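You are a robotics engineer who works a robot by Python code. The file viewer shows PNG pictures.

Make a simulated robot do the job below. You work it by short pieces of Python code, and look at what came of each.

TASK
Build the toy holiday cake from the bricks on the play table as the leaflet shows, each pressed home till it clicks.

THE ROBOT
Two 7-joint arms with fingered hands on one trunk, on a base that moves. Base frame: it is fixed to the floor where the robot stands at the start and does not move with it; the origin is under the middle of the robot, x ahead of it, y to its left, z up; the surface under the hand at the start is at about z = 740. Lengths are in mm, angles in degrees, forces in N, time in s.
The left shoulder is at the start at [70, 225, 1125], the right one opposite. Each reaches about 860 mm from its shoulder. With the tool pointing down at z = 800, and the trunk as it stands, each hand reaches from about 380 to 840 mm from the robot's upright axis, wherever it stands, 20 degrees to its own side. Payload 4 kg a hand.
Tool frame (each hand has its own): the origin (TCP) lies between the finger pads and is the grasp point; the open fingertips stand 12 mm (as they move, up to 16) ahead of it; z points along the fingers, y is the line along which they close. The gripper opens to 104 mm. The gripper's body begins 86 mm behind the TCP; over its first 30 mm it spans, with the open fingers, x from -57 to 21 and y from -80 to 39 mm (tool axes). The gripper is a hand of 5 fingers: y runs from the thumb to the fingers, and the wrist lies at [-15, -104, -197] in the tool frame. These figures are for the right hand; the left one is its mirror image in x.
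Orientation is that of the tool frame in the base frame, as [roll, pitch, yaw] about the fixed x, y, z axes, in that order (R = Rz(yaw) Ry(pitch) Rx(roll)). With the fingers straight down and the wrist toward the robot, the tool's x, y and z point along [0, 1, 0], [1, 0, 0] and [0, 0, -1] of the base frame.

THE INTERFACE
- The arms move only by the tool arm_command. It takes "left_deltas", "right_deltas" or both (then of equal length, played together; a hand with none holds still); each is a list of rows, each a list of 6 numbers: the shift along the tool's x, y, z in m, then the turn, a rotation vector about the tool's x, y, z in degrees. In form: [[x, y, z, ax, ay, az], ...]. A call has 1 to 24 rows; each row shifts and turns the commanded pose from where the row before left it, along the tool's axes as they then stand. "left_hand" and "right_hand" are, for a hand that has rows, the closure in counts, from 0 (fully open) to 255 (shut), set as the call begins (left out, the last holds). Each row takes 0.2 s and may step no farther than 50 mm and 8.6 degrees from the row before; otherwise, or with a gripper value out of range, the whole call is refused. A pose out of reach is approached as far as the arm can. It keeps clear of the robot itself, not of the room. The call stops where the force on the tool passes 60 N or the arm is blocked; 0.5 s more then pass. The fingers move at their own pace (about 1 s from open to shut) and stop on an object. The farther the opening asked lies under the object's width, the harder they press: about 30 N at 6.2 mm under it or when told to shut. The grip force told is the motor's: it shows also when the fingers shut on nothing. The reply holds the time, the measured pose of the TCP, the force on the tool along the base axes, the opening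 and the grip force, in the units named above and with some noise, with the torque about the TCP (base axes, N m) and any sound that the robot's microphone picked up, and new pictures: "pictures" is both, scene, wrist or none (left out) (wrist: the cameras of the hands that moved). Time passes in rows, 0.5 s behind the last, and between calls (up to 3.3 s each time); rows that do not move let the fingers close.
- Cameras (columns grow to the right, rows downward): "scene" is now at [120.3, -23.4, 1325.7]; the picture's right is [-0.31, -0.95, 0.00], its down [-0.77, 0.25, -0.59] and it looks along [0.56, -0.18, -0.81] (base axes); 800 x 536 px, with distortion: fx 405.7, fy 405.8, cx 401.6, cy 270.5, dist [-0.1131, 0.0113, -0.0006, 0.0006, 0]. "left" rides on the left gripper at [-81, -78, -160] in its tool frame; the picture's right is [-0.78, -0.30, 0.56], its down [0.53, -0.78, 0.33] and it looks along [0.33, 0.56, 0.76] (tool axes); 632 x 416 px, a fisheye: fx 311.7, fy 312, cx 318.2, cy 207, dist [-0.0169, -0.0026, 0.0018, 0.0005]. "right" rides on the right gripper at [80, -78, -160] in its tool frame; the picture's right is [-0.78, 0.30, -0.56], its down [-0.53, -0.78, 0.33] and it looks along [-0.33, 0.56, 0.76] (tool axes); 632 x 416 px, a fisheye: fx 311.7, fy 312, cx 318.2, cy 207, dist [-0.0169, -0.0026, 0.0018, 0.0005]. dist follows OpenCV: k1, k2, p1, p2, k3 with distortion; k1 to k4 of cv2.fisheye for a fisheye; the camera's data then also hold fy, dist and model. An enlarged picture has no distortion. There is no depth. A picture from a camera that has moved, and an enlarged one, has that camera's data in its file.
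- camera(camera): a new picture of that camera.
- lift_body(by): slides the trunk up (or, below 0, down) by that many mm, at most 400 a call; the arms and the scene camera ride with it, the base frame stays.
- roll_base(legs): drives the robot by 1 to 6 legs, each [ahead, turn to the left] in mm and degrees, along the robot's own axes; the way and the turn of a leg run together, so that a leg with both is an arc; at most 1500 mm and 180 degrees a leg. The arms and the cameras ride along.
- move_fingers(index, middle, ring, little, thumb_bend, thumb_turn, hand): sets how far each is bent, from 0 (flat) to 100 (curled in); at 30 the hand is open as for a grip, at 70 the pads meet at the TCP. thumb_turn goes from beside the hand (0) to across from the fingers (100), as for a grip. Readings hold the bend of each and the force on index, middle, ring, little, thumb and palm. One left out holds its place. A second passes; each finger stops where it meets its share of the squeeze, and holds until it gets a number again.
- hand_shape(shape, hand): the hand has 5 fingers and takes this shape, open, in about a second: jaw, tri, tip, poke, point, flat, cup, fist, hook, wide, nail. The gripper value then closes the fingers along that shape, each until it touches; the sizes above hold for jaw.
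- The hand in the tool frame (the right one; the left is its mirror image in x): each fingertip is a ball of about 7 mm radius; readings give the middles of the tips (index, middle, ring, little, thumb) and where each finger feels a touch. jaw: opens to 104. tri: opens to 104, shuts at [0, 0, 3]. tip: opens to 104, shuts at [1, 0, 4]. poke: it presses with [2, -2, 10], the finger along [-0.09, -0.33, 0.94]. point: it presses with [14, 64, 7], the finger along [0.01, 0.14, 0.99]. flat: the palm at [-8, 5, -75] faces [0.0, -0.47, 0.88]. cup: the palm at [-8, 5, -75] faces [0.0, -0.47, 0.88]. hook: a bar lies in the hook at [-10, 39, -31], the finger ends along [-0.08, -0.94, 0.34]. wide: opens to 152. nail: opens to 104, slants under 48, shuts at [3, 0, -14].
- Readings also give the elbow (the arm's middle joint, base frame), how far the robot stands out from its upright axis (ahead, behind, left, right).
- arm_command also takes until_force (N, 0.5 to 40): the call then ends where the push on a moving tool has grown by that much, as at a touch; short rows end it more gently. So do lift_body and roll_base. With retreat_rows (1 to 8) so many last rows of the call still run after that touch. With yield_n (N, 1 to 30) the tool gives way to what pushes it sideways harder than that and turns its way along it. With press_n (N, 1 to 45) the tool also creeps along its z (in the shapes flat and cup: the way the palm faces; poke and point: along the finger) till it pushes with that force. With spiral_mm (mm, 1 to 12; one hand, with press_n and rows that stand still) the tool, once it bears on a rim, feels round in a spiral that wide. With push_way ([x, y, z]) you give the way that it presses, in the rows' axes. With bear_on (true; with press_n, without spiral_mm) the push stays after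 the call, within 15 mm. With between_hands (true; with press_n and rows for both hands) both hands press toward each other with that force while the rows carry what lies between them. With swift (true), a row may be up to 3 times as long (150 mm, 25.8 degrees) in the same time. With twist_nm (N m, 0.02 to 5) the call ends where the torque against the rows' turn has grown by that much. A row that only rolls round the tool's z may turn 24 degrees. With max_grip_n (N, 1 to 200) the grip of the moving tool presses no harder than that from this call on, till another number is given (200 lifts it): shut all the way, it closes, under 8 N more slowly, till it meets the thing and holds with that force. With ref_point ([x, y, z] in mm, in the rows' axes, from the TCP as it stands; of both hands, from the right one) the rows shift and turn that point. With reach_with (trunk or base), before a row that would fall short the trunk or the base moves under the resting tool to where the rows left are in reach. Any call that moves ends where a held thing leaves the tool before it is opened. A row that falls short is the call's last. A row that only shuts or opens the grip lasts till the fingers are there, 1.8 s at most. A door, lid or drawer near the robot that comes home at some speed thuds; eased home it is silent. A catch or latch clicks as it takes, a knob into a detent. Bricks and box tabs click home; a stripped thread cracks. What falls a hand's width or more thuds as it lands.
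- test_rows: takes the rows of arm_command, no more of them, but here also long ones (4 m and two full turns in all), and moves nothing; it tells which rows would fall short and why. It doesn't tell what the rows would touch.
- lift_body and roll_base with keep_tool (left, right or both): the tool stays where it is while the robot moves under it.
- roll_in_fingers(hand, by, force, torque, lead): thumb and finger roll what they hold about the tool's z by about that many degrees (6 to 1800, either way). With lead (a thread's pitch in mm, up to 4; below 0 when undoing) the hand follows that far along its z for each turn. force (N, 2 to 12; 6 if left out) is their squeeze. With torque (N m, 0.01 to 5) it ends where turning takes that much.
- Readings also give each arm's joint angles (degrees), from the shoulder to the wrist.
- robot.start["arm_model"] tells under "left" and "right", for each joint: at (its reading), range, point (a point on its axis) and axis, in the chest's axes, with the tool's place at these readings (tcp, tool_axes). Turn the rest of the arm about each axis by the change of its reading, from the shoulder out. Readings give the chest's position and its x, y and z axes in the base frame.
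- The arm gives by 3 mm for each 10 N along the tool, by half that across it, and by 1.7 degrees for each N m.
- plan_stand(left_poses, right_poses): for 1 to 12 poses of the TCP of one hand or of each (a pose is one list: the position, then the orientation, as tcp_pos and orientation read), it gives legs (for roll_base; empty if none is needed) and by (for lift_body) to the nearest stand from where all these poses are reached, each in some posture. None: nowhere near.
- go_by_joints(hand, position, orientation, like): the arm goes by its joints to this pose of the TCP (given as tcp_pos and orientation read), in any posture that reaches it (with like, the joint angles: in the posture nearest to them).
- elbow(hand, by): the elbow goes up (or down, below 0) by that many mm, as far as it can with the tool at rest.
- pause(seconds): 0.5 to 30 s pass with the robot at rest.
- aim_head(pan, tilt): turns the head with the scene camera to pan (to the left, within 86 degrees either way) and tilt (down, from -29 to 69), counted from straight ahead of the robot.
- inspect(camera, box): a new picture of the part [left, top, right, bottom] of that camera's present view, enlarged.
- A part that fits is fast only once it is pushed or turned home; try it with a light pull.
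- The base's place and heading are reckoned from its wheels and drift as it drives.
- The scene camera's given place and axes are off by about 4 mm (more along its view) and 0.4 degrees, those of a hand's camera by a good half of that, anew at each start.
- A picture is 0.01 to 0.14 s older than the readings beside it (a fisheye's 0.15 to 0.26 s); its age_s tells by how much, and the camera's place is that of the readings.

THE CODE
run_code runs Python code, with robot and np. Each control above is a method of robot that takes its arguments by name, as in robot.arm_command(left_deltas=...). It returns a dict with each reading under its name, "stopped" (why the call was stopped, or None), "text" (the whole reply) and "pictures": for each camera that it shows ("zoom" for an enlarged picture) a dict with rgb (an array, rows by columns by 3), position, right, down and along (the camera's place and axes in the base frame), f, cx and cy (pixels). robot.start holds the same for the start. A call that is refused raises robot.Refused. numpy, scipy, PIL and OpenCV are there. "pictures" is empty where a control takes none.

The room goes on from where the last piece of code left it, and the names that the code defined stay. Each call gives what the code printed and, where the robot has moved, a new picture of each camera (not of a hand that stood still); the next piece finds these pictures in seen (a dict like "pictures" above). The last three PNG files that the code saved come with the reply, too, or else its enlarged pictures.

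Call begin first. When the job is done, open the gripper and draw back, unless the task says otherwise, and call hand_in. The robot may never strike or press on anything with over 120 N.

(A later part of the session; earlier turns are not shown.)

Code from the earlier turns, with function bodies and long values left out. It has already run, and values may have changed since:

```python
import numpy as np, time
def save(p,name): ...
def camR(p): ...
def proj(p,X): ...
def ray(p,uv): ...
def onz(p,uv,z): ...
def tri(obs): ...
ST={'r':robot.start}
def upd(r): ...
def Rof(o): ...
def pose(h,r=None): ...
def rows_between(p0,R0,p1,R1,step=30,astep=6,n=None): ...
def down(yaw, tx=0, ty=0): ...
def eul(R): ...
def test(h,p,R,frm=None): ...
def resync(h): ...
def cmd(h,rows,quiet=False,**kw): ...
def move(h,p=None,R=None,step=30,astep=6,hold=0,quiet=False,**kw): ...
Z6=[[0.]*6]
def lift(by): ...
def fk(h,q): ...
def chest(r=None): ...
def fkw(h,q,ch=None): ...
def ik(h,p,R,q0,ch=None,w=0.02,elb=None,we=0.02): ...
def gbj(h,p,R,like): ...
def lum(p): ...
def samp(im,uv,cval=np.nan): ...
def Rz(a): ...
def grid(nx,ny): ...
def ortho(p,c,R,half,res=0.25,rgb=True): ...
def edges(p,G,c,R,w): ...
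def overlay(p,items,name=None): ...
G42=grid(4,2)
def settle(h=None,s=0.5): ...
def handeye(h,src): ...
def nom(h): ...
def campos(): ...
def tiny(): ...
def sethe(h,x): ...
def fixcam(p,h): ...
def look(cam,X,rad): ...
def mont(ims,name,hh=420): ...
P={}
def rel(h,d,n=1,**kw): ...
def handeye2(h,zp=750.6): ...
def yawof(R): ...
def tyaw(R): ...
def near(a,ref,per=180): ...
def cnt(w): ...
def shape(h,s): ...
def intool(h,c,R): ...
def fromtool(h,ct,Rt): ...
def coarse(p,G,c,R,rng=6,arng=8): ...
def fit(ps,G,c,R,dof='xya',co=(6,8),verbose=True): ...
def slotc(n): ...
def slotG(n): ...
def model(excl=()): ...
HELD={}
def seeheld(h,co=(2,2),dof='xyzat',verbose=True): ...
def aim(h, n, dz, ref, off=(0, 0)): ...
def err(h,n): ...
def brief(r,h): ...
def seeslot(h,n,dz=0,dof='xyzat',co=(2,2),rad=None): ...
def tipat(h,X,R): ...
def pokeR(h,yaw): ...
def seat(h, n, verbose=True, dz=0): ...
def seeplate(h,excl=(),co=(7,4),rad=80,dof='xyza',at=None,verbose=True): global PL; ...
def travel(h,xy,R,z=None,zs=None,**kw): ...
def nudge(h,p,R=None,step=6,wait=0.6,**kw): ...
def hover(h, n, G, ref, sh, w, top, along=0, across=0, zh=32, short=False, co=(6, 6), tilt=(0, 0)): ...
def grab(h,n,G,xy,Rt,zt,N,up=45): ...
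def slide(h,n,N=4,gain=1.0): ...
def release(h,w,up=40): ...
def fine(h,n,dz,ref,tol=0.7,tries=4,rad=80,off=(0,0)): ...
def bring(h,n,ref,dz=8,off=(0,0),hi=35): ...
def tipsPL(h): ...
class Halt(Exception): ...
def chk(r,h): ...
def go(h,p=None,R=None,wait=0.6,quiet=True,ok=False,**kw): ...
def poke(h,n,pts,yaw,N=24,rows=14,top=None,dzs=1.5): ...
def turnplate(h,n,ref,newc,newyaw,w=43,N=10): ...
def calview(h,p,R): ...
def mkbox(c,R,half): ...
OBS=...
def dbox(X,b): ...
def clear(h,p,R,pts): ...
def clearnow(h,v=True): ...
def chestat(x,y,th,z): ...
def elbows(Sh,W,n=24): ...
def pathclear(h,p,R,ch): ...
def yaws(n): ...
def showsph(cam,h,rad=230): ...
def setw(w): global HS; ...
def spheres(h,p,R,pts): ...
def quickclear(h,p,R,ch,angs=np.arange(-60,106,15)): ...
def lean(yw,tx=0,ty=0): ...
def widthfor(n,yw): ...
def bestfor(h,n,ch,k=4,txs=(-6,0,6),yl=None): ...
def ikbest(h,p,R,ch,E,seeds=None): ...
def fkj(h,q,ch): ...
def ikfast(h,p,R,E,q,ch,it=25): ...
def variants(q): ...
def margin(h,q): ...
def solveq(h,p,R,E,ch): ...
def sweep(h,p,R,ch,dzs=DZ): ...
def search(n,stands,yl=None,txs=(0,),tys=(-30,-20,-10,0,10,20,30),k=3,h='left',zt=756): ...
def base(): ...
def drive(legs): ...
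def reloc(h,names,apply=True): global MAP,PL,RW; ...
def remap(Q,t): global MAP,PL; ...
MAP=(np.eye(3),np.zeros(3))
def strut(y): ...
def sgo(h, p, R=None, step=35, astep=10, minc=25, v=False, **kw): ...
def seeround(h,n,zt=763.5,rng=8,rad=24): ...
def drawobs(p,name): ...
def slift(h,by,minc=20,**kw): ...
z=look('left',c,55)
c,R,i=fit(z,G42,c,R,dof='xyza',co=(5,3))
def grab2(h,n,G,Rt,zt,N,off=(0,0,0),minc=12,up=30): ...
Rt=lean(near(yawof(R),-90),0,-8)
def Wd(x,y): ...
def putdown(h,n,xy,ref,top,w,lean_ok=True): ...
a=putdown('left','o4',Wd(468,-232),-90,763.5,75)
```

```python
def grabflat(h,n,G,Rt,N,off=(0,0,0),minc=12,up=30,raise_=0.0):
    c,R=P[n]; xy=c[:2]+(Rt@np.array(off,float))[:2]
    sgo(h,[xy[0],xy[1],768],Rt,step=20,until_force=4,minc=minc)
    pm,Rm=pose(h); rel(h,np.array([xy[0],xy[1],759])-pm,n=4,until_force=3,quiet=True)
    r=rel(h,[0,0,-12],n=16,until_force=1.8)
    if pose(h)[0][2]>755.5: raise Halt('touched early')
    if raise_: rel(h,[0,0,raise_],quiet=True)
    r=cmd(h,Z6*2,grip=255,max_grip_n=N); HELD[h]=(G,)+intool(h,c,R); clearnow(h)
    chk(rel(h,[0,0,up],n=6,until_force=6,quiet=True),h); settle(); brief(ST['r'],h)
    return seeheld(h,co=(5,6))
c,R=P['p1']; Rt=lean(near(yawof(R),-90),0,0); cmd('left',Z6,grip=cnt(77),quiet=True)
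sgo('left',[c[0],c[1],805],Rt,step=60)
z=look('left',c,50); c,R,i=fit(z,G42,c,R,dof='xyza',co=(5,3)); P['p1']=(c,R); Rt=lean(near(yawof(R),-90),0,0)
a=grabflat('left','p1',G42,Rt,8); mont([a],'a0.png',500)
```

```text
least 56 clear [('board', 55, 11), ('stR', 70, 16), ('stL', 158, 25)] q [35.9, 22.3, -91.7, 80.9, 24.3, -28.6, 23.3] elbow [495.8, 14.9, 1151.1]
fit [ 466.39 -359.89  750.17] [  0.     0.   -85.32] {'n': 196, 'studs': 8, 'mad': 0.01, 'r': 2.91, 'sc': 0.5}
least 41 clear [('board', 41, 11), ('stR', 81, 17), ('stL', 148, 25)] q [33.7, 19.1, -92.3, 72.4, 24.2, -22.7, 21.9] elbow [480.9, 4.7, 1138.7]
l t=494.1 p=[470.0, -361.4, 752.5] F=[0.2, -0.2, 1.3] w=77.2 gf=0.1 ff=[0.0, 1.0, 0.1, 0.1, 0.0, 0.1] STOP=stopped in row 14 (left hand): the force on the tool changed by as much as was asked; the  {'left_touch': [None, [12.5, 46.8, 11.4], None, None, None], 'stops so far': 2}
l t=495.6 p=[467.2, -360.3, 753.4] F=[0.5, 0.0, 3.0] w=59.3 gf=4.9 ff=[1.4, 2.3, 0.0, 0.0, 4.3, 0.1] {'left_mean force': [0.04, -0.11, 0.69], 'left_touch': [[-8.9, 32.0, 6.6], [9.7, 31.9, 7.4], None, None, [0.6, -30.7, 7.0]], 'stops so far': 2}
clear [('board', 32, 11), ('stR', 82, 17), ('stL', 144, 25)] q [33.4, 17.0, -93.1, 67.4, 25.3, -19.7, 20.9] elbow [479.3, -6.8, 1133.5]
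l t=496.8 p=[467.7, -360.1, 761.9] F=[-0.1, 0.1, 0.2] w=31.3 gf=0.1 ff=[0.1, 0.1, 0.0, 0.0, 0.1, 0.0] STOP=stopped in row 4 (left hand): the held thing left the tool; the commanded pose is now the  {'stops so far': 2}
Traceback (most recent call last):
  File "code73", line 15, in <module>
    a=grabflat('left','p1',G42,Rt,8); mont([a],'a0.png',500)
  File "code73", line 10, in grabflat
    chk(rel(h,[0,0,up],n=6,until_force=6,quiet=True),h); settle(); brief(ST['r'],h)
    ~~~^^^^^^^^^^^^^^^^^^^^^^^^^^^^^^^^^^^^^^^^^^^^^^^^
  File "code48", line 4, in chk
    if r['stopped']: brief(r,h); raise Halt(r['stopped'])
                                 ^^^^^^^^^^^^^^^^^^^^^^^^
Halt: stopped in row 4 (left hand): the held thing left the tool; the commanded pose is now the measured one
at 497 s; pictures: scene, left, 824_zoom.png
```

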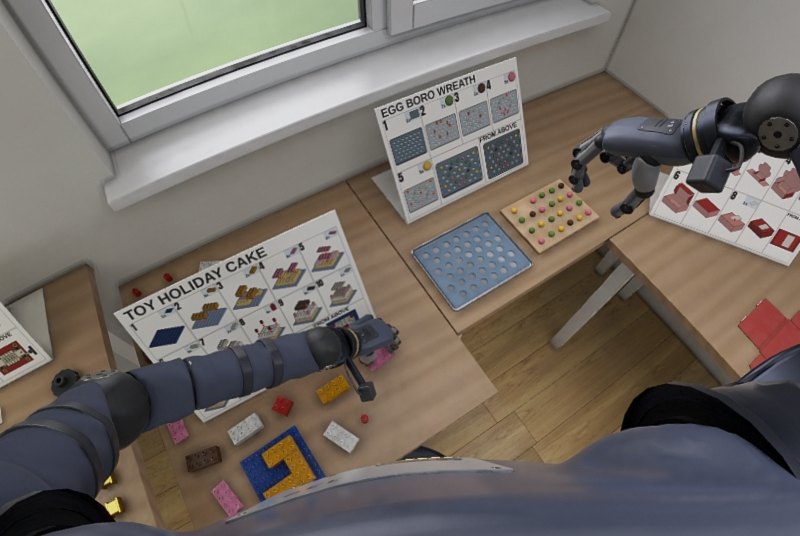

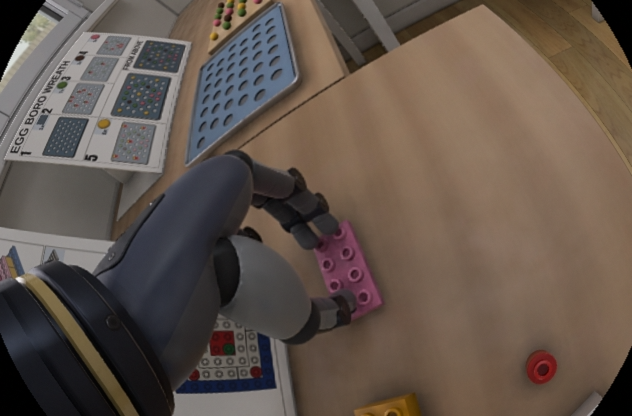

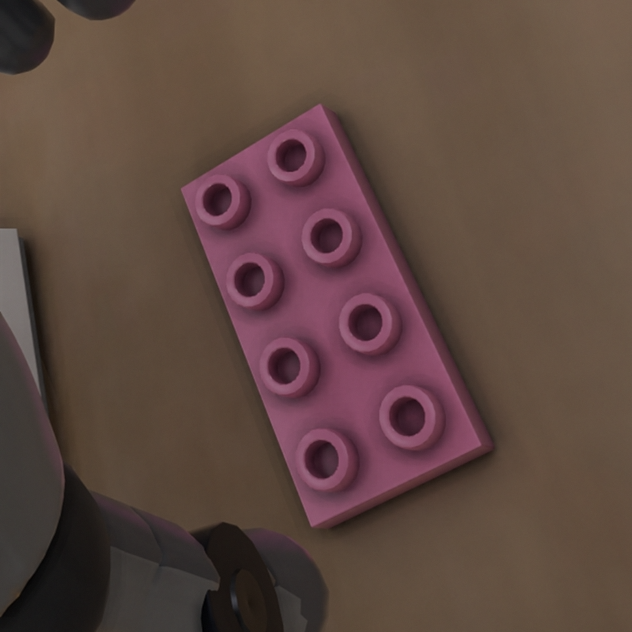

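```python
HELD.pop('left',None)
rel('left',[0,0,40],n=4,quiet=True); cmd('left',Z6,grip=cnt(77),quiet=True); settle()
def refit(h,n,G,zt,co=(8,10)):
    c,R=P[n]; z=look(h,c,np.abs(G).max()+28); c,R,i=fit(z,G,np.r_[c[:2],zt],R,dof='xyza' if len(G)>1 else 'xy',co=co if len(G)>1 else (co[0],0))
    if not i or i['studs']<min(6,len(G)) or i['mad']>0.1: overlay(z,[(G,c,R)],'poor.png'); raise Halt('part fit poor')
    P[n]=(c,R); return overlay(z,[(G,c,R)])
def grabflat(h,n,G,Rt,N,off=(0,0,0),minc=12,up=30,tipz=11.5,pn=3):
    c,R=P[n]; xy=c[:2]+(Rt@np.array(off,float))[:2]; z0=740+tipz
    sgo(h,[xy[0],xy[1],z0+17],Rt,step=20,until_force=4,minc=minc)
    pm,Rm=pose(h); chk(rel(h,np.array([xy[0],xy[1],z0+4])-pm,n=5,until_force=3,quiet=True),h)
    pw=[float(v) for v in Rm.T@[0,0,-1]]
    r=cmd(h,Z6*8,press_n=pn,push_way=pw)
    if pose(h)[0][2]>z0+3: raise Halt('touched early')
    r=cmd(h,Z6*8,grip=255,max_grip_n=N,press_n=pn,push_way=pw); HELD[h]=(G,)+intool(h,c,R); print(r[h+'_fingertips']); clearnow(h)
    chk(rel(h,[0,0,up],n=4,quiet=True),h); settle(); brief(ST['r'],h)
    return seeheld(h,co=(5,6))
refit('left','p1',G42,750.7); Rt=lean(near(yawof(P['p1'][1]),-90),0,0)
a=grabflat('left','p1',G42,Rt,8,pn=4); mont([a],'a0.png',500)
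```

```text
fit [ 467.68 -357.36  750.99] [  0.    0.  -85.3] {'n': 196, 'studs': 8, 'mad': 0.02, 'r': 2.91, 'sc': 0.5}
least 39 clear [('board', 40, 11), ('stR', 79, 17), ('stL', 145, 24)] q [33.4, 19.4, -91.6, 72.3, 25.0, -22.6, 20.5] elbow [482.9, 4.6, 1139.2]
l t=505.7 p=[468.4, -359.9, 751.7] F=[0.0, 0.8, 4.9] w=77.5 gf=0.0 ff=[0.0, 4.0, 0.1, 0.0, 0.4, 0.0] {'left_mean force': [-0.25, 0.72, 2.99], 'left_touch': [None, [10.8, 44.7, 12.0], None, None, [-4.5, -51.7, 11.4]], 'stops so far': 2}
l t=507.7 p=[468.4, -360.0, 751.5] F=[-0.2, -0.9, 3.9] w=58.5 gf=4.9 ff=[2.6, 2.8, 0.1, 0.1, 4.6, 0.1] {'left_mean force': [0.15, 0.0, 4.16], 'left_touch': [[-9.1, 29.8, 6.0], [9.8, 30.8, 7.0], None, None, [0.3, -34.4, 6.3]], 'stops so far': 2}
[[-8.9, 34.5, 3.8], [9.3, 34.8, 4.1], [25.4, -7.4, -60.6], [36.5, -7.1, -66.9], [0.3, -38.8, 2.9]]
clear [('board', 30, 11), ('stR', 83, 17), ('stL', 143, 25)] q [32.8, 17.1, -92.0, 67.3, 25.7, -20.2, 19.8] elbow [474.2, -3.7, 1135.7]
l t=508.8 p=[467.8, -360.9, 765.7] F=[0.3, 0.1, 0.4] w=31.4 gf=0.0 ff=[0.1, 0.0, 0.1, 0.0, 0.0, 0.0] STOP=stopped in row 4 (left hand): the held thing left the tool; the commanded pose is now the  {'stops so far': 2}
Traceback (most recent call last):
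  File "code74", line 19, in <module>
    a=grabflat('left','p1',G42,Rt,8,pn=4); mont([a],'a0.png',500)
  File "code74", line 16, in grabflat
    chk(rel(h,[0,0,up],n=4,quiet=True),h); settle(); brief(ST['r'],h)
    ~~~^^^^^^^^^^^^^^^^^^^^^^^^^^^^^^^^^^
  File "code48", line 4, in chk
    if r['stopped']: brief(r,h); raise Halt(r['stopped'])
                                 ^^^^^^^^^^^^^^^^^^^^^^^^
Halt: stopped in row 4 (left hand): the held thing left the tool; the commanded pose is now the measured one
at 509 s; pictures: scene, 837_zoom.png
```

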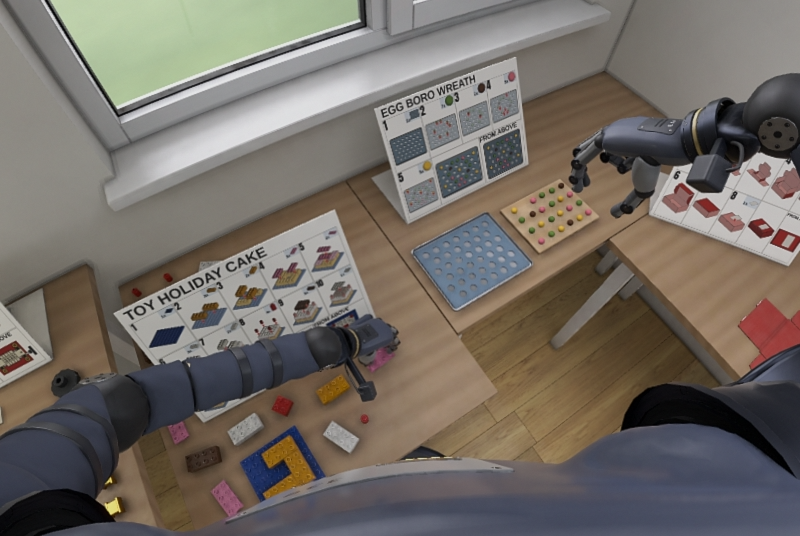

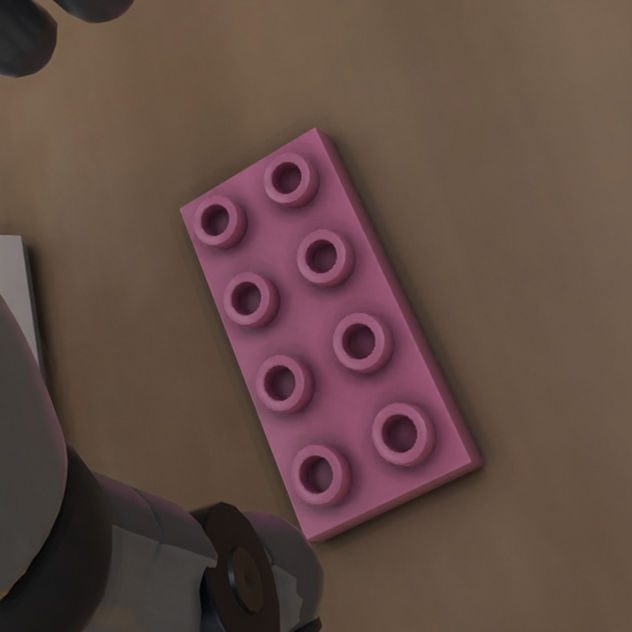

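```python
HELD.pop('left',None)
rel('left',[-10,0,60],n=4,quiet=True); shape('left','nail')
for w in (84,74,66,58,50,43):
    r=cmd('left',Z6,grip=cnt(w),quiet=True); print(w,r['left_grip_width'],r['left_fingertips'][0],r['left_fingertips'][4],r['left_bend'])
settle(); refit('left','p1',G42,750.7); c,R=P['p1']; setw(50)
Rt=lean(near(yawof(R)+90,0),0,0); print(test('left',np.r_[c[:2],760],Rt)['text'][:200])
sgo('left',[c[0]-10,c[1],810],Rt,step=60,astep=20); sgo('left',[c[0],c[1],775],Rt,step=60)
a=refit('left','p1',G42,750.7); mont([a],'a0.png',500)
```

```text
84 84.4 [0.3, 48.2, 3.9] [0.0, -49.8, 2.5] [38.0, 93.0, 95.0, 96.0, 37.0, 98.0]
74 74.7 [0.0, 43.0, 3.7] [-0.6, -43.4, 3.5] [42.0, 93.0, 95.0, 96.0, 41.0, 99.0]
66 69.1 [0.0, 34.8, 1.1] [-1.2, -36.9, 1.6] [50.0, 94.0, 96.0, 97.0, 43.0, 100.0]
58 60.4 [-0.2, 33.8, -5.2] [-0.4, -34.8, -4.5] [53.0, 93.0, 96.0, 97.0, 39.0, 100.0]
50 52.6 [-1.5, 28.4, -11.2] [-0.1, -29.9, -9.7] [61.0, 94.0, 96.0, 97.0, 37.0, 100.0]
43 43.1 [-1.4, 28.8, -14.5] [-0.5, -29.3, -15.1] [63.0, 93.0, 95.0, 96.0, 41.0, 100.0]
fit [ 466.05 -357.25  750.65] [  0.     0.   -87.49] {'n': 196, 'studs': 8, 'mad': 0.01, 'r': 2.92, 'sc': 0.5}
every row is in reach
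left fingertips at the last pose, as now bent (base frame): [[496.0, -357.0, 771.0], [462.0, -348.0, 805.0], [459.0, -332.0, 813.0], [457.0, -321.0, 820.0], [438.0, -359.0, 773.0
least 55 clear [('board', 55, 0), ('stR', 102, 7), ('ltable', 226, 29)] q [6.0, -2.2, -58.2, 75.2, -33.9, -79.6, 92.6] elbow [311.3, -44.4, 1077.3]
least 29 clear [('board', 29, 0), ('stR', 101, 7), ('ltable', 236, 29)] q [11.8, -1.7, -64.7, 65.8, -27.8, -76.1, 99.9] elbow [339.3, -56.9, 1083.9]
fit [ 465.94 -357.45  751.88] [  0.     0.   -87.36] {'n': 172, 'studs': 7, 'mad': 0.02, 'r': 2.9, 'sc': 0.46}
at 526 s; pictures: scene, left, a0.png
```

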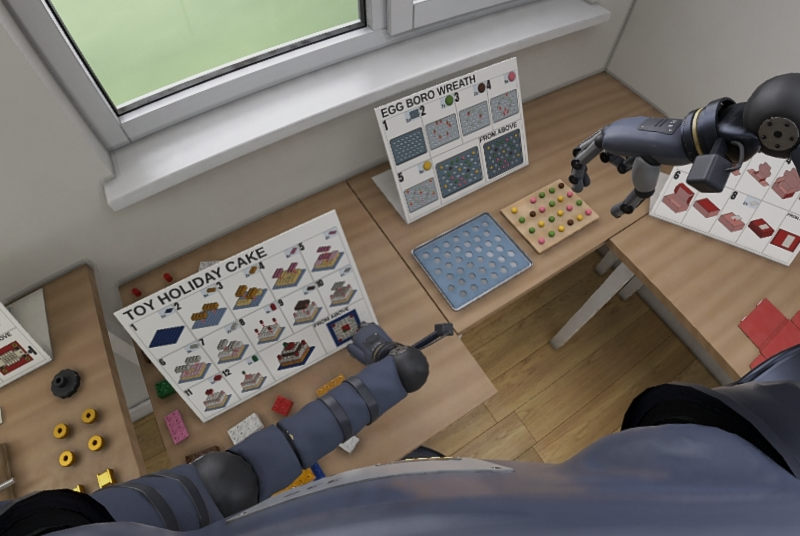

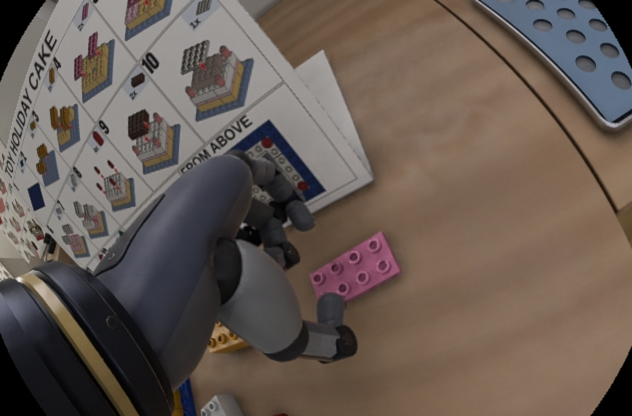

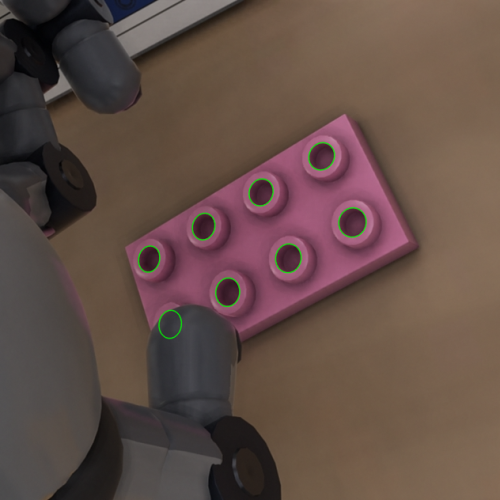

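```python
c,R=P['p1']; Rt=lean(near(yawof(R)+90,0),0,0)
go('left',[c[0],c[1],756],Rt,step=8,until_force=3)
r=cmd('left',Z6*16,press_n=3)
r=cmd('left',Z6*8,grip=255,max_grip_n=5,press_n=3); HELD['left']=(G42,)+intool('left',c,R); print(r['left_fingertips'])
r=rel('left',[0,0,24],n=3); settle(s=2); brief(ST['r'],'left')
a=seeheld('left',co=(5,6)); mont([a],'a0.png',500)
```

```text
l t=531.6 p=[464.7, -355.1, 736.1] F=[-0.3, 0.1, -0.3] w=42.2 gf=0.1 ff=[0.1, 0.0, 0.0, 0.1, 0.0, 0.0] {'left_mean force': [0.01, -0.13, -0.24], 'stops so far': 2}
l t=534.2 p=[464.6, -355.3, 735.9] F=[0.2, 0.3, 2.0] w=25.9 gf=5.4 ff=[6.5, 0.0, 0.0, 0.1, 7.4, 0.0] {'left_mean force': [-0.82, 0.2, 2.45], 'left_touch': [[-0.6, 15.6, -9.4], None, None, None, [-0.5, -16.8, -7.3]], 'stops so far': 2}
[[-2.0, 20.2, -13.7], [8.8, -3.6, -57.4], [24.7, -6.8, -64.8], [37.1, -6.2, -69.4], [-2.3, -23.6, -15.3]]
l t=535.2 p=[465.6, -355.7, 759.0] F=[-1.1, 1.0, 0.3] w=25.6 gf=5.3 ff=[5.5, 0.0, 0.0, 0.0, 5.5, 0.0] {'left_touch': [[2.5, 14.5, -8.9], None, None, None, [0.2, -16.5, -7.1]], 'stops so far': 2}
l t=537.2 p=[465.5, -355.8, 758.7] F=[1.2, -0.4, 0.5] w=25.6 gf=5.1 ff=[5.5, 0.0, 0.0, 0.0, 5.4, 0.0] {'left_mean force': [-0.02, 0.01, 0.01], 'left_touch': [[2.1, 14.5, -8.3], None, None, None, [1.1, -16.8, -7.4]], 'stops so far': 2}
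held in tool [ -1.91  -1.65 -13.76] rpy [ -0.4    8.28 -87.09] (6, 0.01)
at 537 s; pictures: scene, left, a0.png
```

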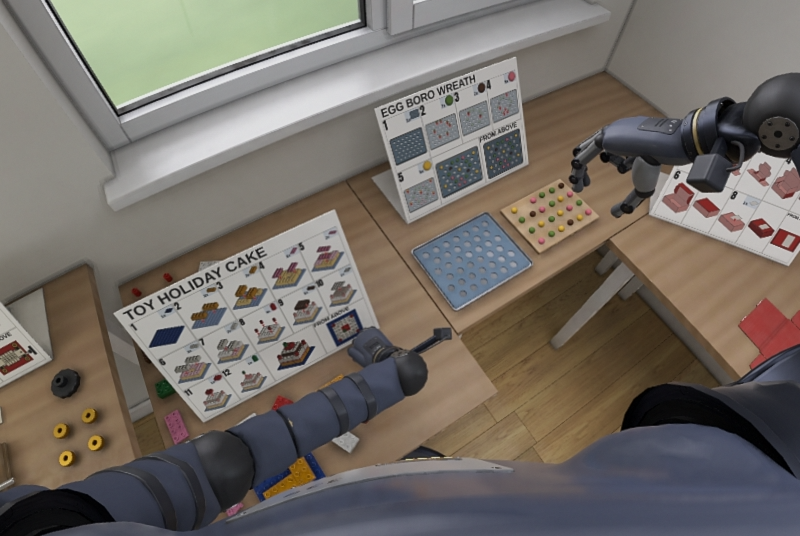

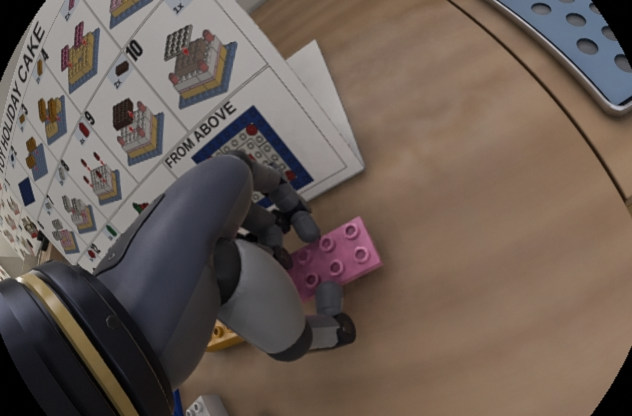

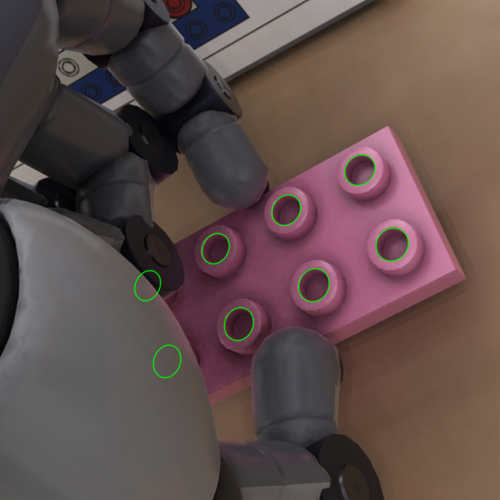

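```python
r=rel('left',[-8,0,-14],n=3,quiet=True); r=cmd('left',Z6*10,press_n=2)
cmd('left',Z6*2,grip=cnt(43),quiet=True); HELD.pop('left'); rel('left',[0,0,50],n=5,quiet=True); settle()
P['p1']=(P['p1'][0]+[-8,0,0],P['p1'][1]); refit('left','p1',G42,750.7); c,R=P['p1']
Rt=lean(near(yawof(R),-90),0,0); cmd('left',Z6,grip=cnt(73),quiet=True); setw(80)
sgo('left',[c[0],c[1],800],Rt,step=60,astep=20,minc=20)
refit('left','p1',G42,750.7); c,R=P['p1']
go('left',[c[0],c[1],765],Rt,step=8,until_force=3); pm,Rm=pose('left'); rel('left',np.r_[c[:2],756]-pm,n=3,until_force=3,quiet=True)
r=cmd('left',Z6*10,press_n=3)
r=cmd('left',Z6*14,grip=255,max_grip_n=5,press_n=3); HELD['left']=(G42,)+intool('left',c,R); print(r['left_fingertips'])
settle(); a=seeheld('left',co=(5,6)); mont([a],'a0.png',500)
```

```text
l t=540.4 p=[457.4, -356.0, 737.0] F=[-0.5, 0.1, 0.6] w=25.6 gf=4.8 ff=[6.1, 0.0, 0.0, 0.1, 5.9, 0.0] {'left_mean force': [-0.11, -0.1, 0.14], 'left_touch': [[1.0, 14.8, -8.0], None, None, None, [0.8, -17.0, -6.7]], 'stops so far': 2}
fit [ 456.32 -356.8   751.23] [  0.     0.   -88.17] {'n': 172, 'studs': 7, 'mad': 0.02, 'r': 2.91, 'sc': 0.45}
least 31 clear [('board', 65, 11), ('stR', 81, 16), ('stL', 164, 24)] q [49.6, 19.2, -114.7, 81.2, 10.7, -22.6, 54.5] elbow [538.0, -19.0, 1192.4]
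fit [ 457.16 -355.82  750.87] [  0.     0.   -88.26] {'n': 196, 'studs': 8, 'mad': 0.01, 'r': 2.91, 'sc': 0.5}
l t=557.3 p=[456.9, -356.8, 751.3] F=[0.2, 0.9, 3.2] w=73.2 gf=0.0 ff=[3.7, 0.0, 0.0, 0.0, 0.1, 0.0] {'left_mean force': [0.01, 0.08, 1.66], 'left_touch': [[-2.6, 48.6, 11.0], None, None, None, None], 'stops so far': 2}
l t=562.9 p=[457.5, -355.7, 744.0] F=[-0.6, -0.1, 2.6] w=0.0 gf=4.8 ff=[0.0, 0.0, 0.1, 0.1, 0.1, 0.0] {'left_mean force': [-0.26, -0.06, 1.67], 'stops so far': 2}
[[-4.8, 3.5, -14.0], [9.5, -1.9, -56.2], [24.8, -5.3, -64.1], [37.1, -5.9, -69.6], [-3.4, -8.8, -14.7]]
held in tool [ 1.21  1.01 -4.45] rpy [ -1.83  -2.45 -89.41] (4, 0.07)
at 563 s; pictures: scene, left, a0.png
```

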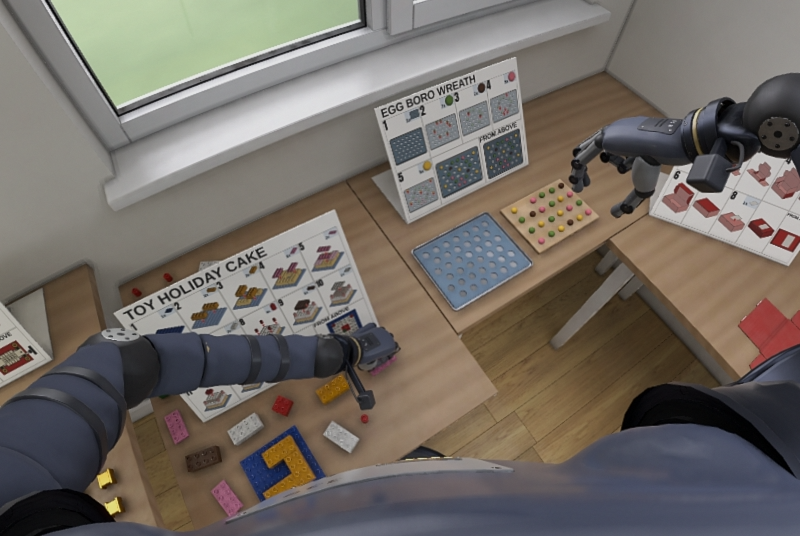

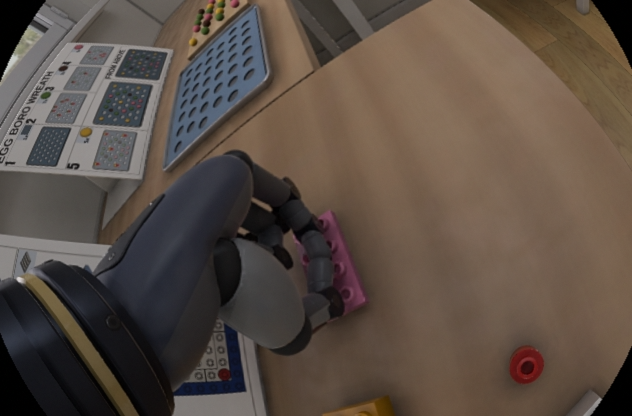

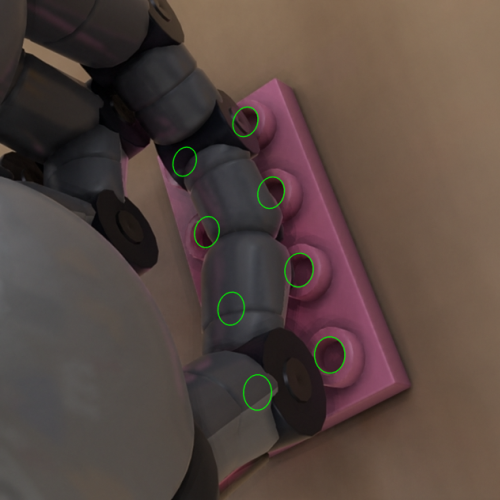

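```python
HELD.pop('left',None); rel('left',[0,0,30],n=4,quiet=True); cmd('left',Z6*2,grip=cnt(34),quiet=True); settle()
print(ST['r']['left_grip_width'],ST['r']['left_fingertips'][0],ST['r']['left_fingertips'][4])
a=refit('left','p1',G42,750.7); c,R=P['p1']; Rt=lean(near(yawof(R),-90),0,0)
def tipmid(h):
    t=np.array(ST['r'][h+'_fingertips']); return (t[0]+t[4])/2
def servo(h,n,G,zt,Rt,ztcp,off=(0,0,0),tol=0.7,tries=4):
    for k in range(tries):
        a=refit(h,n,G,zt,co=(3,3)); c,R=P[n]; m=tipmid(h)*[1,1,0]
        p=np.r_[c[:2]+(Rt@(np.array(off)-m))[:2],ztcp+c[2]-zt]; d=p-pose(h)[0]; print('  servo',d)
        if np.hypot(d[0],d[1])<tol and abs(d[2])<2: break
        if k<tries-1: go(h,p,Rt,step=8,until_force=4)
    return a
a=servo('left','p1',G42,750.7,Rt,752)
r=cmd('left',Z6*14,press_n=3); settle(); b=look('left',c,35)['rgb']
r=cmd('left',Z6*8,grip=255,max_grip_n=5,press_n=2); HELD['left']=(G42,)+intool('left',*P['p1']); print(r['left_fingertips'])
settle(); c_=look('left',c,35)['rgb']; mont([a,b,c_],'a0.png',450)
```

```text
33.4 [-2.5, 23.0, -12.6] [-1.0, -24.4, -14.4]
fit [ 456.62 -356.05  749.88] [  0.     0.   -88.39] {'n': 189, 'studs': 8, 'mad': 0.02, 'r': 2.9, 'sc': 0.5}
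fit [ 456.68 -356.12  749.83] [  0.     0.   -88.37] {'n': 189, 'studs': 8, 'mad': 0.02, 'r': 2.9, 'sc': 0.5}
  servo [  1.85  -1.27 -19.27]
fit [ 456.98 -354.87  749.92] [  0.     0.   -88.32] {'n': 159, 'studs': 7, 'mad': 0.03, 'r': 2.89, 'sc': 0.43}
  servo [-0.55  0.68  0.12]
fit [ 456.99 -355.7   749.95] [  0.     0.   -88.28] {'n': 159, 'studs': 7, 'mad': 0.03, 'r': 2.89, 'sc': 0.43}
  servo [-0.44 -0.35  0.25]
l t=572.2 p=[459.1, -356.0, 743.7] F=[1.4, 0.1, 3.8] w=33.4 gf=0.1 ff=[0.2, 0.1, 0.1, 0.0, 3.4, 0.0] {'left_mean force': [0.26, -0.04, 1.3], 'left_touch': [None, None, None, None, [2.6, -26.9, -8.3]], 'stops so far': 2}
l t=574.9 p=[459.1, -355.1, 741.7] F=[1.0, -0.9, 0.5] w=1.4 gf=3.5 ff=[5.9, 0.0, 0.0, 0.0, 4.7, 0.0] {'left_mean force': [-0.03, 0.22, 1.02], 'left_touch': [[-5.8, 1.8, -9.0], None, None, None, [-3.6, -4.0, -8.6]], 'stops so far': 2}
[[-3.8, 6.1, -14.8], [9.2, -4.2, -49.3], [25.6, -6.4, -56.5], [35.9, -8.1, -64.6], [-2.6, -9.7, -14.8]]
at 575 s; pictures: scene, a0.png
```

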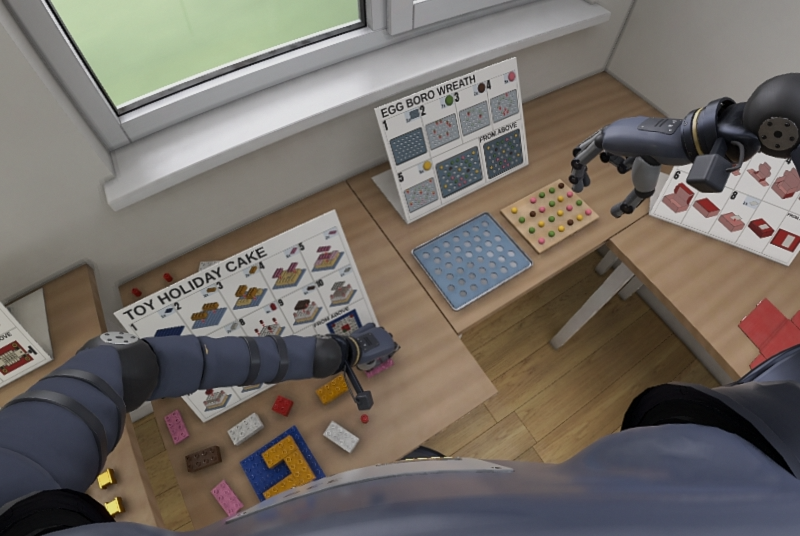

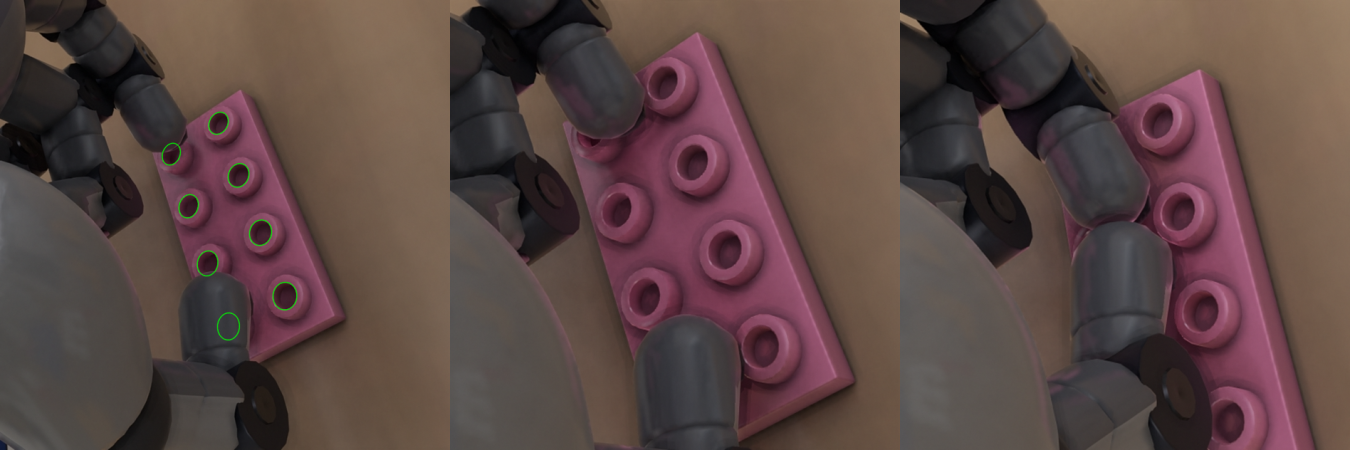

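```python
HELD.pop('left',None); cmd('left',Z6,grip=cnt(20),quiet=True); rel('left',[0,0,45],n=5,quiet=True); settle()
def trial(sh,w,pn,N,tx=0,steps=None,off=(0,0,0)):
    h='left'
    if ST['r']['left_shape']!=sh: shape(h,sh)
    cmd(h,Z6*2,grip=cnt(w),quiet=True); settle()
    refit(h,'p1',G42,750.7); c,R=P['p1']; Rt=lean(near(yawof(R),-90),tx,0)
    xy=c[:2]+(Rt@np.array(off,float))[:2]
    go(h,np.r_[xy,768],Rt,step=8,until_force=3); refit(h,'p1',G42,750.7,co=(3,3)); c,R=P['p1']; xy=c[:2]+(Rt@np.array(off,float))[:2]
    pm,Rm=pose(h); rel(h,np.r_[xy,755]-pm,n=4,until_force=3,quiet=True); pw=[float(v) for v in Rm.T@[0,0,-1]]
    r=cmd(h,Z6*8,press_n=2,push_way=pw,quiet=True)
    for ww in steps or []: r=cmd(h,Z6*8,grip=cnt(ww),max_grip_n=N,press_n=2,push_way=pw); print('   ',r['left_fingertips'][0],r['left_fingertips'][4])
    if not steps: r=cmd(h,Z6*8,grip=255,max_grip_n=N,press_n=2,push_way=pw,quiet=True)
    r=cmd(h,Z6*10,press_n=pn,push_way=pw); print('   ',r['left_fingertips'][0],r['left_fingertips'][4])
    HELD[h]=(G42,)+intool(h,c,R)
    r=rel(h,[0,0,pn*0.5+5],n=8)
    if not r['stopped']:
        settle(s=3); brief(ST['r'],h)
        if ST['r']['left_grip_width']>50:
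            a=seeheld(h,co=(4,4)); print('plate z',fromtool(h,*HELD[h][1:])[0][2]); return True
    HELD.pop(h); rel(h,[0,0,25],n=3,quiet=True); settle(); return False
ok=trial('tri',72,15,3); tiny()
```

```text
fit [ 456.76 -355.03  750.32] [  0.    0.  -95.5] {'n': 148, 'studs': 6, 'mad': 0.02, 'r': 2.91, 'sc': 0.37}
fit [ 456.67 -356.22  750.15] [  0.     0.   -95.58] {'n': 148, 'studs': 6, 'mad': 0.02, 'r': 2.9, 'sc': 0.38}
l t=592.1 p=[458.0, -356.8, 758.3] F=[-0.4, 2.9, 14.5] w=40.3 gf=2.9 ff=[3.2, 4.3, 0.1, 0.0, 11.8, 0.0] {'left_mean force': [0.12, 2.34, 13.46], 'left_touch': [[-8.2, 24.2, 8.4], [9.4, 25.3, 8.4], None, None, [1.1, -28.5, 10.4]], 'stops so far': 2}
    [-7.8, 26.1, 3.1] [-1.0, -28.3, 2.6]
l t=594.0 p=[457.4, -356.3, 766.4] F=[-0.1, 0.5, -0.4] w=38.9 gf=3.0 ff=[0.0, 2.3, 0.0, 0.0, 3.2, 0.1] {'left_touch': [None, [7.8, 27.6, 12.2], None, None, [2.5, -28.3, 10.8]], 'stops so far': 2}
l t=597.0 p=[456.9, -356.6, 766.0] F=[-0.4, 0.3, -0.3] w=38.9 gf=2.4 ff=[0.0, 2.3, 0.1, 0.0, 3.1, 0.0] {'left_mean force': [0.04, 0.12, -0.13], 'left_touch': [None, [8.5, 27.9, 11.8], None, None, [1.7, -27.5, 11.0]], 'stops so far': 2}
at 599 s; pictures: scene, left, t.png
```

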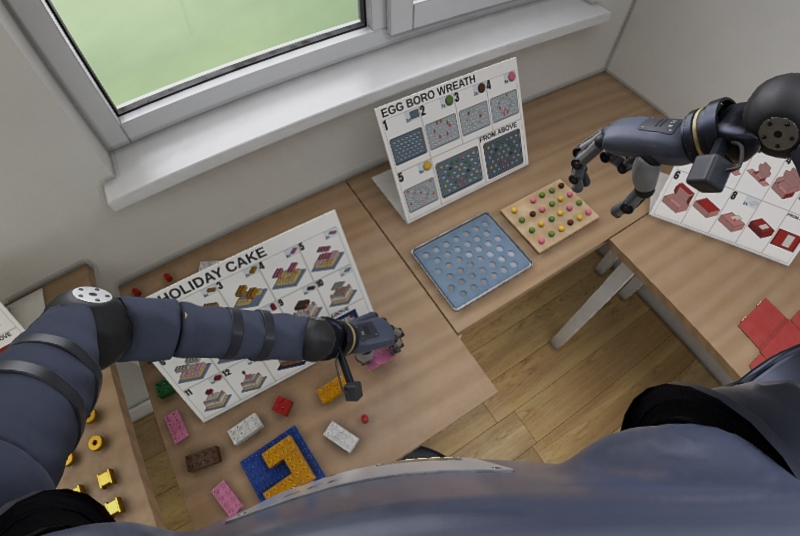

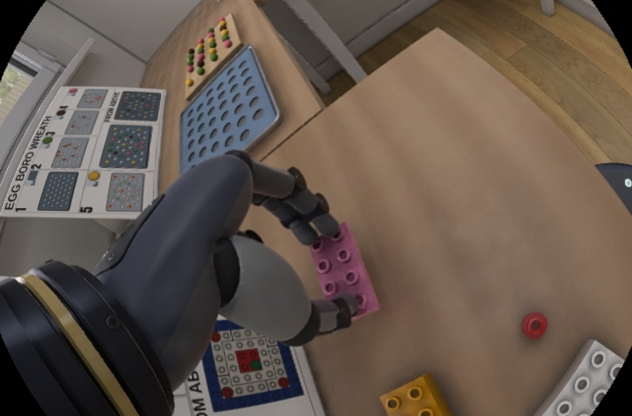

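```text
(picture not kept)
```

```python
settle(); brief(ST['r'],'left'); print(ST['r']['left_fingertips'])
z=look('left',pose('left')[0]-[0,0,15],45); s=look('scene',pose('left')[0]-[0,0,15],60); mont([z['rgb'],s['rgb']],'a0.png',500)
c,R=P['p1']
for zz in (750.7,765,779):
    cc,RR,sc=coarse(z,G42,np.r_[c[:2],zz],R,5,5); print(zz,sc)
```

```text
l t=599.1 p=[459.2, -354.8, 790.8] F=[-0.1, -0.3, 0.3] w=38.9 gf=3.1 ff=[0.1, 2.2, 0.0, 0.1, 3.0, 0.0] {'left_mean force': [-0.26, -0.11, -0.27], 'left_touch': [None, [7.9, 27.7, 12.2], None, None, [2.1, -27.7, 11.2]], 'stops so far': 2}
[[-8.7, 25.7, 2.8], [9.3, 29.2, 3.7], [24.8, -6.8, -61.0], [37.1, -7.4, -65.7], [0.1, -26.1, 3.0]]
750.7 0.0838003795460719
765 0.1755612691712125
779 0.4297903768967463
at 599 s; pictures: scene, a0.png
```

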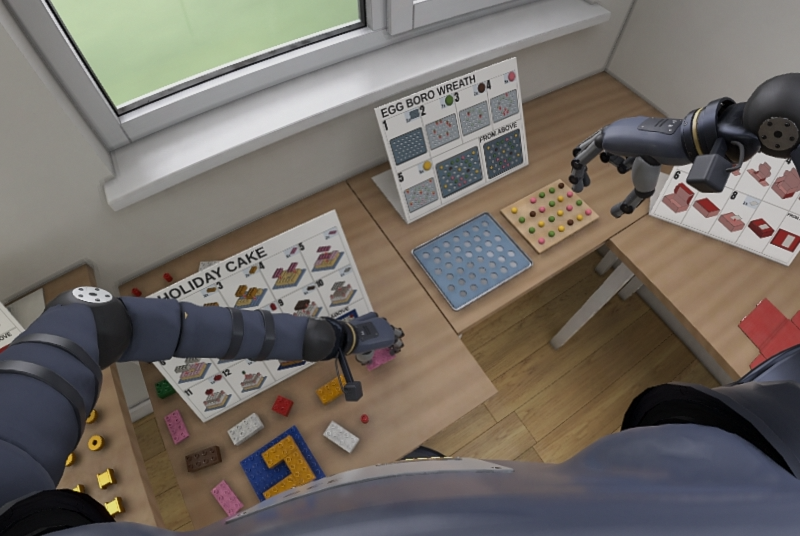

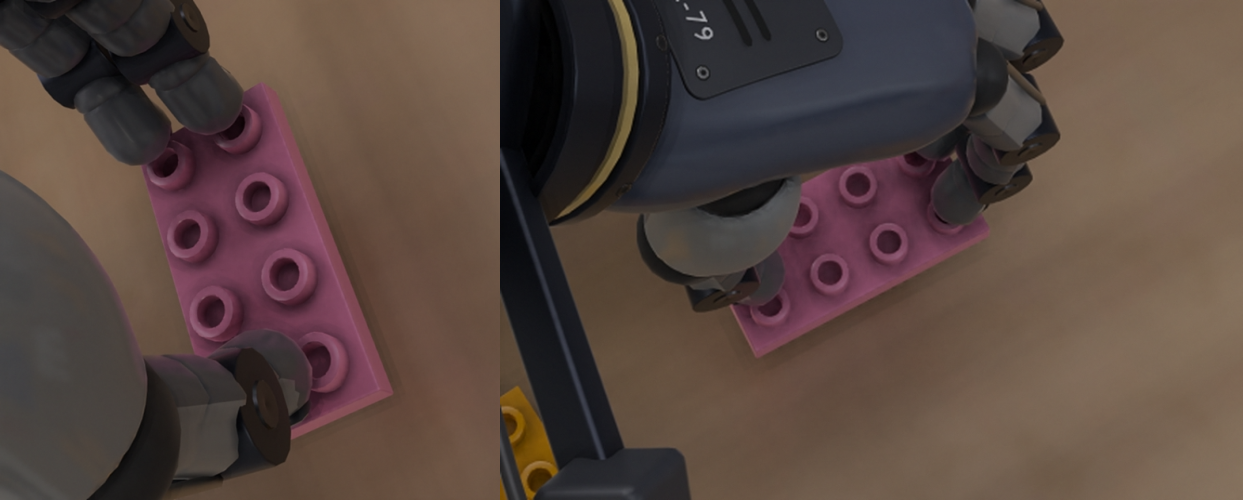

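```python
h='left'; c,R,i=fit(z,G42,np.r_[P['p1'][0][:2],779],P['p1'][1],dof='xyzat',co=(5,5)); HELD[h]=(G42,)+intool(h,c,R); print(HELD[h][1])
rel(h,[-10,0,-20],n=4,quiet=True)
for d in ([-25,0,0],[25,0,0],[0,-25,0],[0,25,0]): r=rel(h,d,n=1,quiet=True)
brief(r,h); settle(s=25); brief(ST['r'],h); seeheld(h)
r=cmd(h,Z6*12,press_n=2); cmd(h,Z6*2,grip=cnt(50),quiet=True); P['p1']=fromtool(h,*HELD[h][1:]); P['p1']=(P['p1'][0],Rz(yawof(P['p1'][1]))); HELD.pop(h)
rel(h,[0,0,30],n=4,quiet=True); shape(h,'tip'); cmd(h,Z6*2,grip=cnt(47),quiet=True); settle()
a=refit(h,'p1',G42,750.7); print(ST['r']['left_fingertips']); mont([a],'a0.png',400)
```

```text
fit [ 460.42 -353.18  780.34] [  2.98   1.14 -96.77] {'n': 154, 'studs': 7, 'mad': 0.05, 'r': 2.91, 'sc': 0.43}
[ 1.09 -1.75 10.46]
l t=603.3 p=[447.1, -355.6, 770.7] F=[0.7, 0.4, -0.3] w=38.9 gf=2.9 ff=[0.1, 2.2, 0.0, 0.0, 3.0, 0.0] {'left_touch': [None, [7.6, 27.7, 11.3], None, None, [1.8, -27.9, 10.6]], 'stops so far': 2}
l t=628.3 p=[447.1, -355.9, 770.8] F=[-0.1, 0.3, -0.3] w=38.9 gf=2.9 ff=[0.1, 2.2, 0.0, 0.0, 3.0, 0.1] {'left_mean force': [0.04, 0.02, -0.04], 'left_touch': [None, [7.5, 28.7, 12.1], None, None, [2.9, -28.0, 10.5]], 'stops so far': 2}
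held in tool [ 1.01 -1.78 10.39] rpy [  3.25   1.23 -96.81] (7, 0.03)
l t=631.0 p=[447.8, -356.0, 760.9] F=[0.5, 0.7, 1.7] w=38.8 gf=2.9 ff=[0.8, 2.2, 0.0, 0.1, 4.1, 0.1] {'left_mean force': [0.15, 0.03, -0.02], 'left_touch': [[-8.2, 26.6, 11.3], [8.1, 27.2, 11.5], None, None, [1.9, -27.7, 10.3]], 'stops so far': 2}
fit [ 448.53 -355.45  750.88] [  0.     0.   -97.03] {'n': 187, 'studs': 8, 'mad': 0.02, 'r': 2.9, 'sc': 0.47}
[[0.6, 30.4, 4.0], [9.3, -4.3, -46.6], [25.1, -7.7, -54.8], [37.2, -8.1, -61.8], [0.7, -31.5, 2.8]]
at 637 s; pictures: scene, left, a0.png
```

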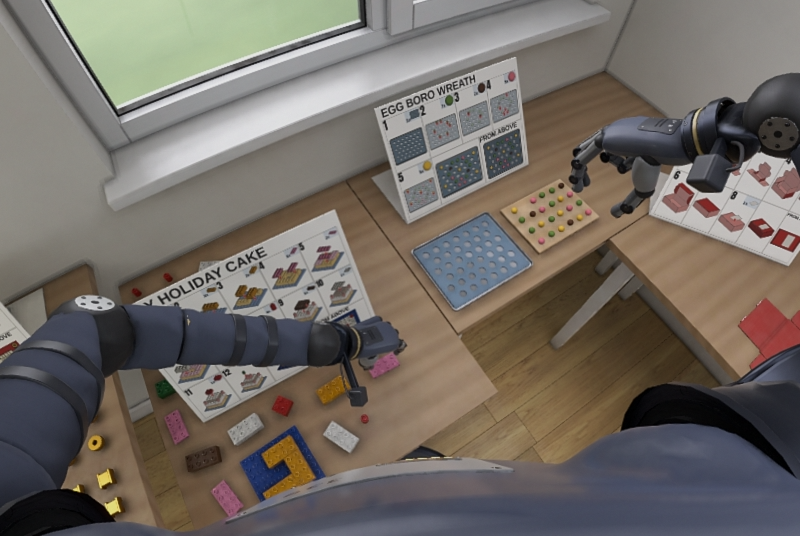

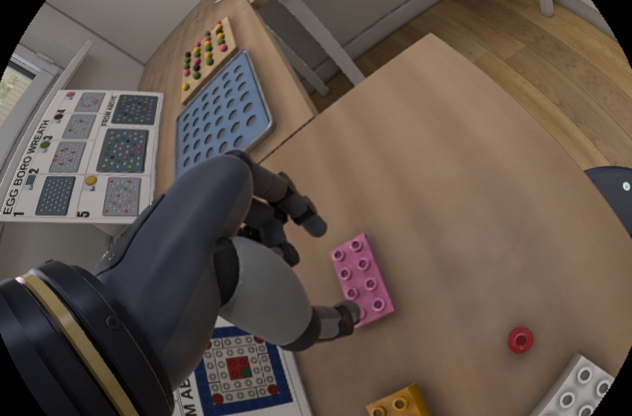

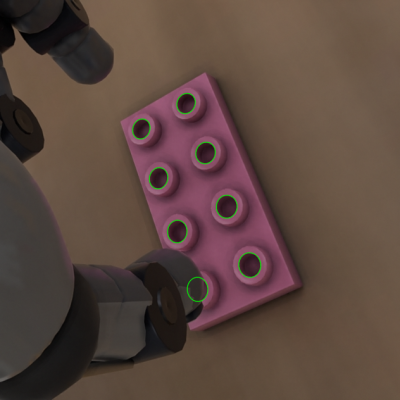

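```python
def studgrab(h,n,G,Rt,w=49,N=3,pn=3,up=10,off=(0,0,0)):
    cmd(h,Z6*2,grip=cnt(w),quiet=True); settle()
    servo(h,n,G,750.7,Rt,769,tol=0.8,off=off); pw=[float(v) for v in pose(h)[1].T@[0,0,-1]]
    r=cmd(h,Z6*14,press_n=pn,push_way=pw)
    r=cmd(h,Z6*12,grip=255,max_grip_n=N,press_n=pn,push_way=pw); print('   ',r[h+'_fingertips'][0],r[h+'_fingertips'][4])
    HELD[h]=(G,)+intool(h,*P[n])
    r=chk(rel(h,[0,0,up],n=5,quiet=True),h); settle(s=2); brief(ST['r'],h)
    a=seeheld(h,co=(4,4)); print('plate z',fromtool(h,*HELD[h][1:])[0][2]); return a
a=studgrab('left','p1',G42,lean(near(yawof(P['p1'][1]),-90))); mont([a],'a0.png',500)
```

```text
fit [ 448.5  -355.38  750.89] [  0.     0.   -97.02] {'n': 186, 'studs': 8, 'mad': 0.02, 'r': 2.91, 'sc': 0.47}
  servo [  1.12   2.18 -20.51]
fit [ 449.02 -354.98  751.5 ] [  0.     0.   -96.94] {'n': 172, 'studs': 7, 'mad': 0.03, 'r': 2.9, 'sc': 0.46}
  servo [ 1.24 -0.32 -2.2 ]
fit [ 447.77 -354.34  750.55] [  0.     0.   -96.95] {'n': 172, 'studs': 7, 'mad': 0.03, 'r': 2.89, 'sc': 0.46}
  servo [-0.51  0.72  0.65]
fit [ 448.45 -355.71  749.74] [  0.     0.   -97.08] {'n': 172, 'studs': 7, 'mad': 0.03, 'r': 2.9, 'sc': 0.45}
  servo [-0.43 -0.26  0.54]
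l t=644.8 p=[447.7, -355.0, 755.6] F=[0.7, -0.3, 2.1] w=49.2 gf=0.0 ff=[2.7, 0.1, 0.1, 0.0, 0.4, 0.1] {'left_mean force': [0.16, 0.03, 0.69], 'left_touch': [[0.0, 31.2, 9.0], None, None, None, [-0.4, -31.1, 10.5]], 'stops so far': 2}
l t=647.3 p=[447.8, -355.6, 756.3] F=[-0.3, -0.4, 2.0] w=43.9 gf=3.0 ff=[3.5, 0.1, 0.1, 0.0, 2.4, 0.0] {'left_mean force': [-0.32, 0.03, 3.34], 'left_touch': [[1.5, 29.9, 10.1], None, None, None, [2.1, -27.1, 8.0]], 'stops so far': 2}
    [-0.3, 29.9, 4.3] [-0.3, -29.8, 3.2]
l t=648.8 p=[450.0, -355.8, 762.4] F=[0.3, -1.1, 0.7] w=23.0 gf=0.1 ff=[0.1, 0.1, 0.0, 0.0, 0.0, 0.0] STOP=stopped in row 5 (left hand): the held thing left the tool; the commanded pose is now the  {'stops so far': 2}
Traceback (most recent call last):
  File "code82", line 10, in <module>
    a=studgrab('left','p1',G42,lean(near(yawof(P['p1'][1]),-90))); mont([a],'a0.png',500)
  File "code82", line 8, in studgrab
    r=chk(rel(h,[0,0,up],n=5,quiet=True),h); settle(s=2); brief(ST['r'],h)
  File "code48", line 4, in chk
    if r['stopped']: brief(r,h); raise Halt(r['stopped'])
                                 ^^^^^^^^^^^^^^^^^^^^^^^^
Halt: stopped in row 5 (left hand): the held thing left the tool; the commanded pose is now the measured one
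at 649 s; pictures: scene, left, 978_zoom.png, 982_zoom.png, 986_zoom.png
```

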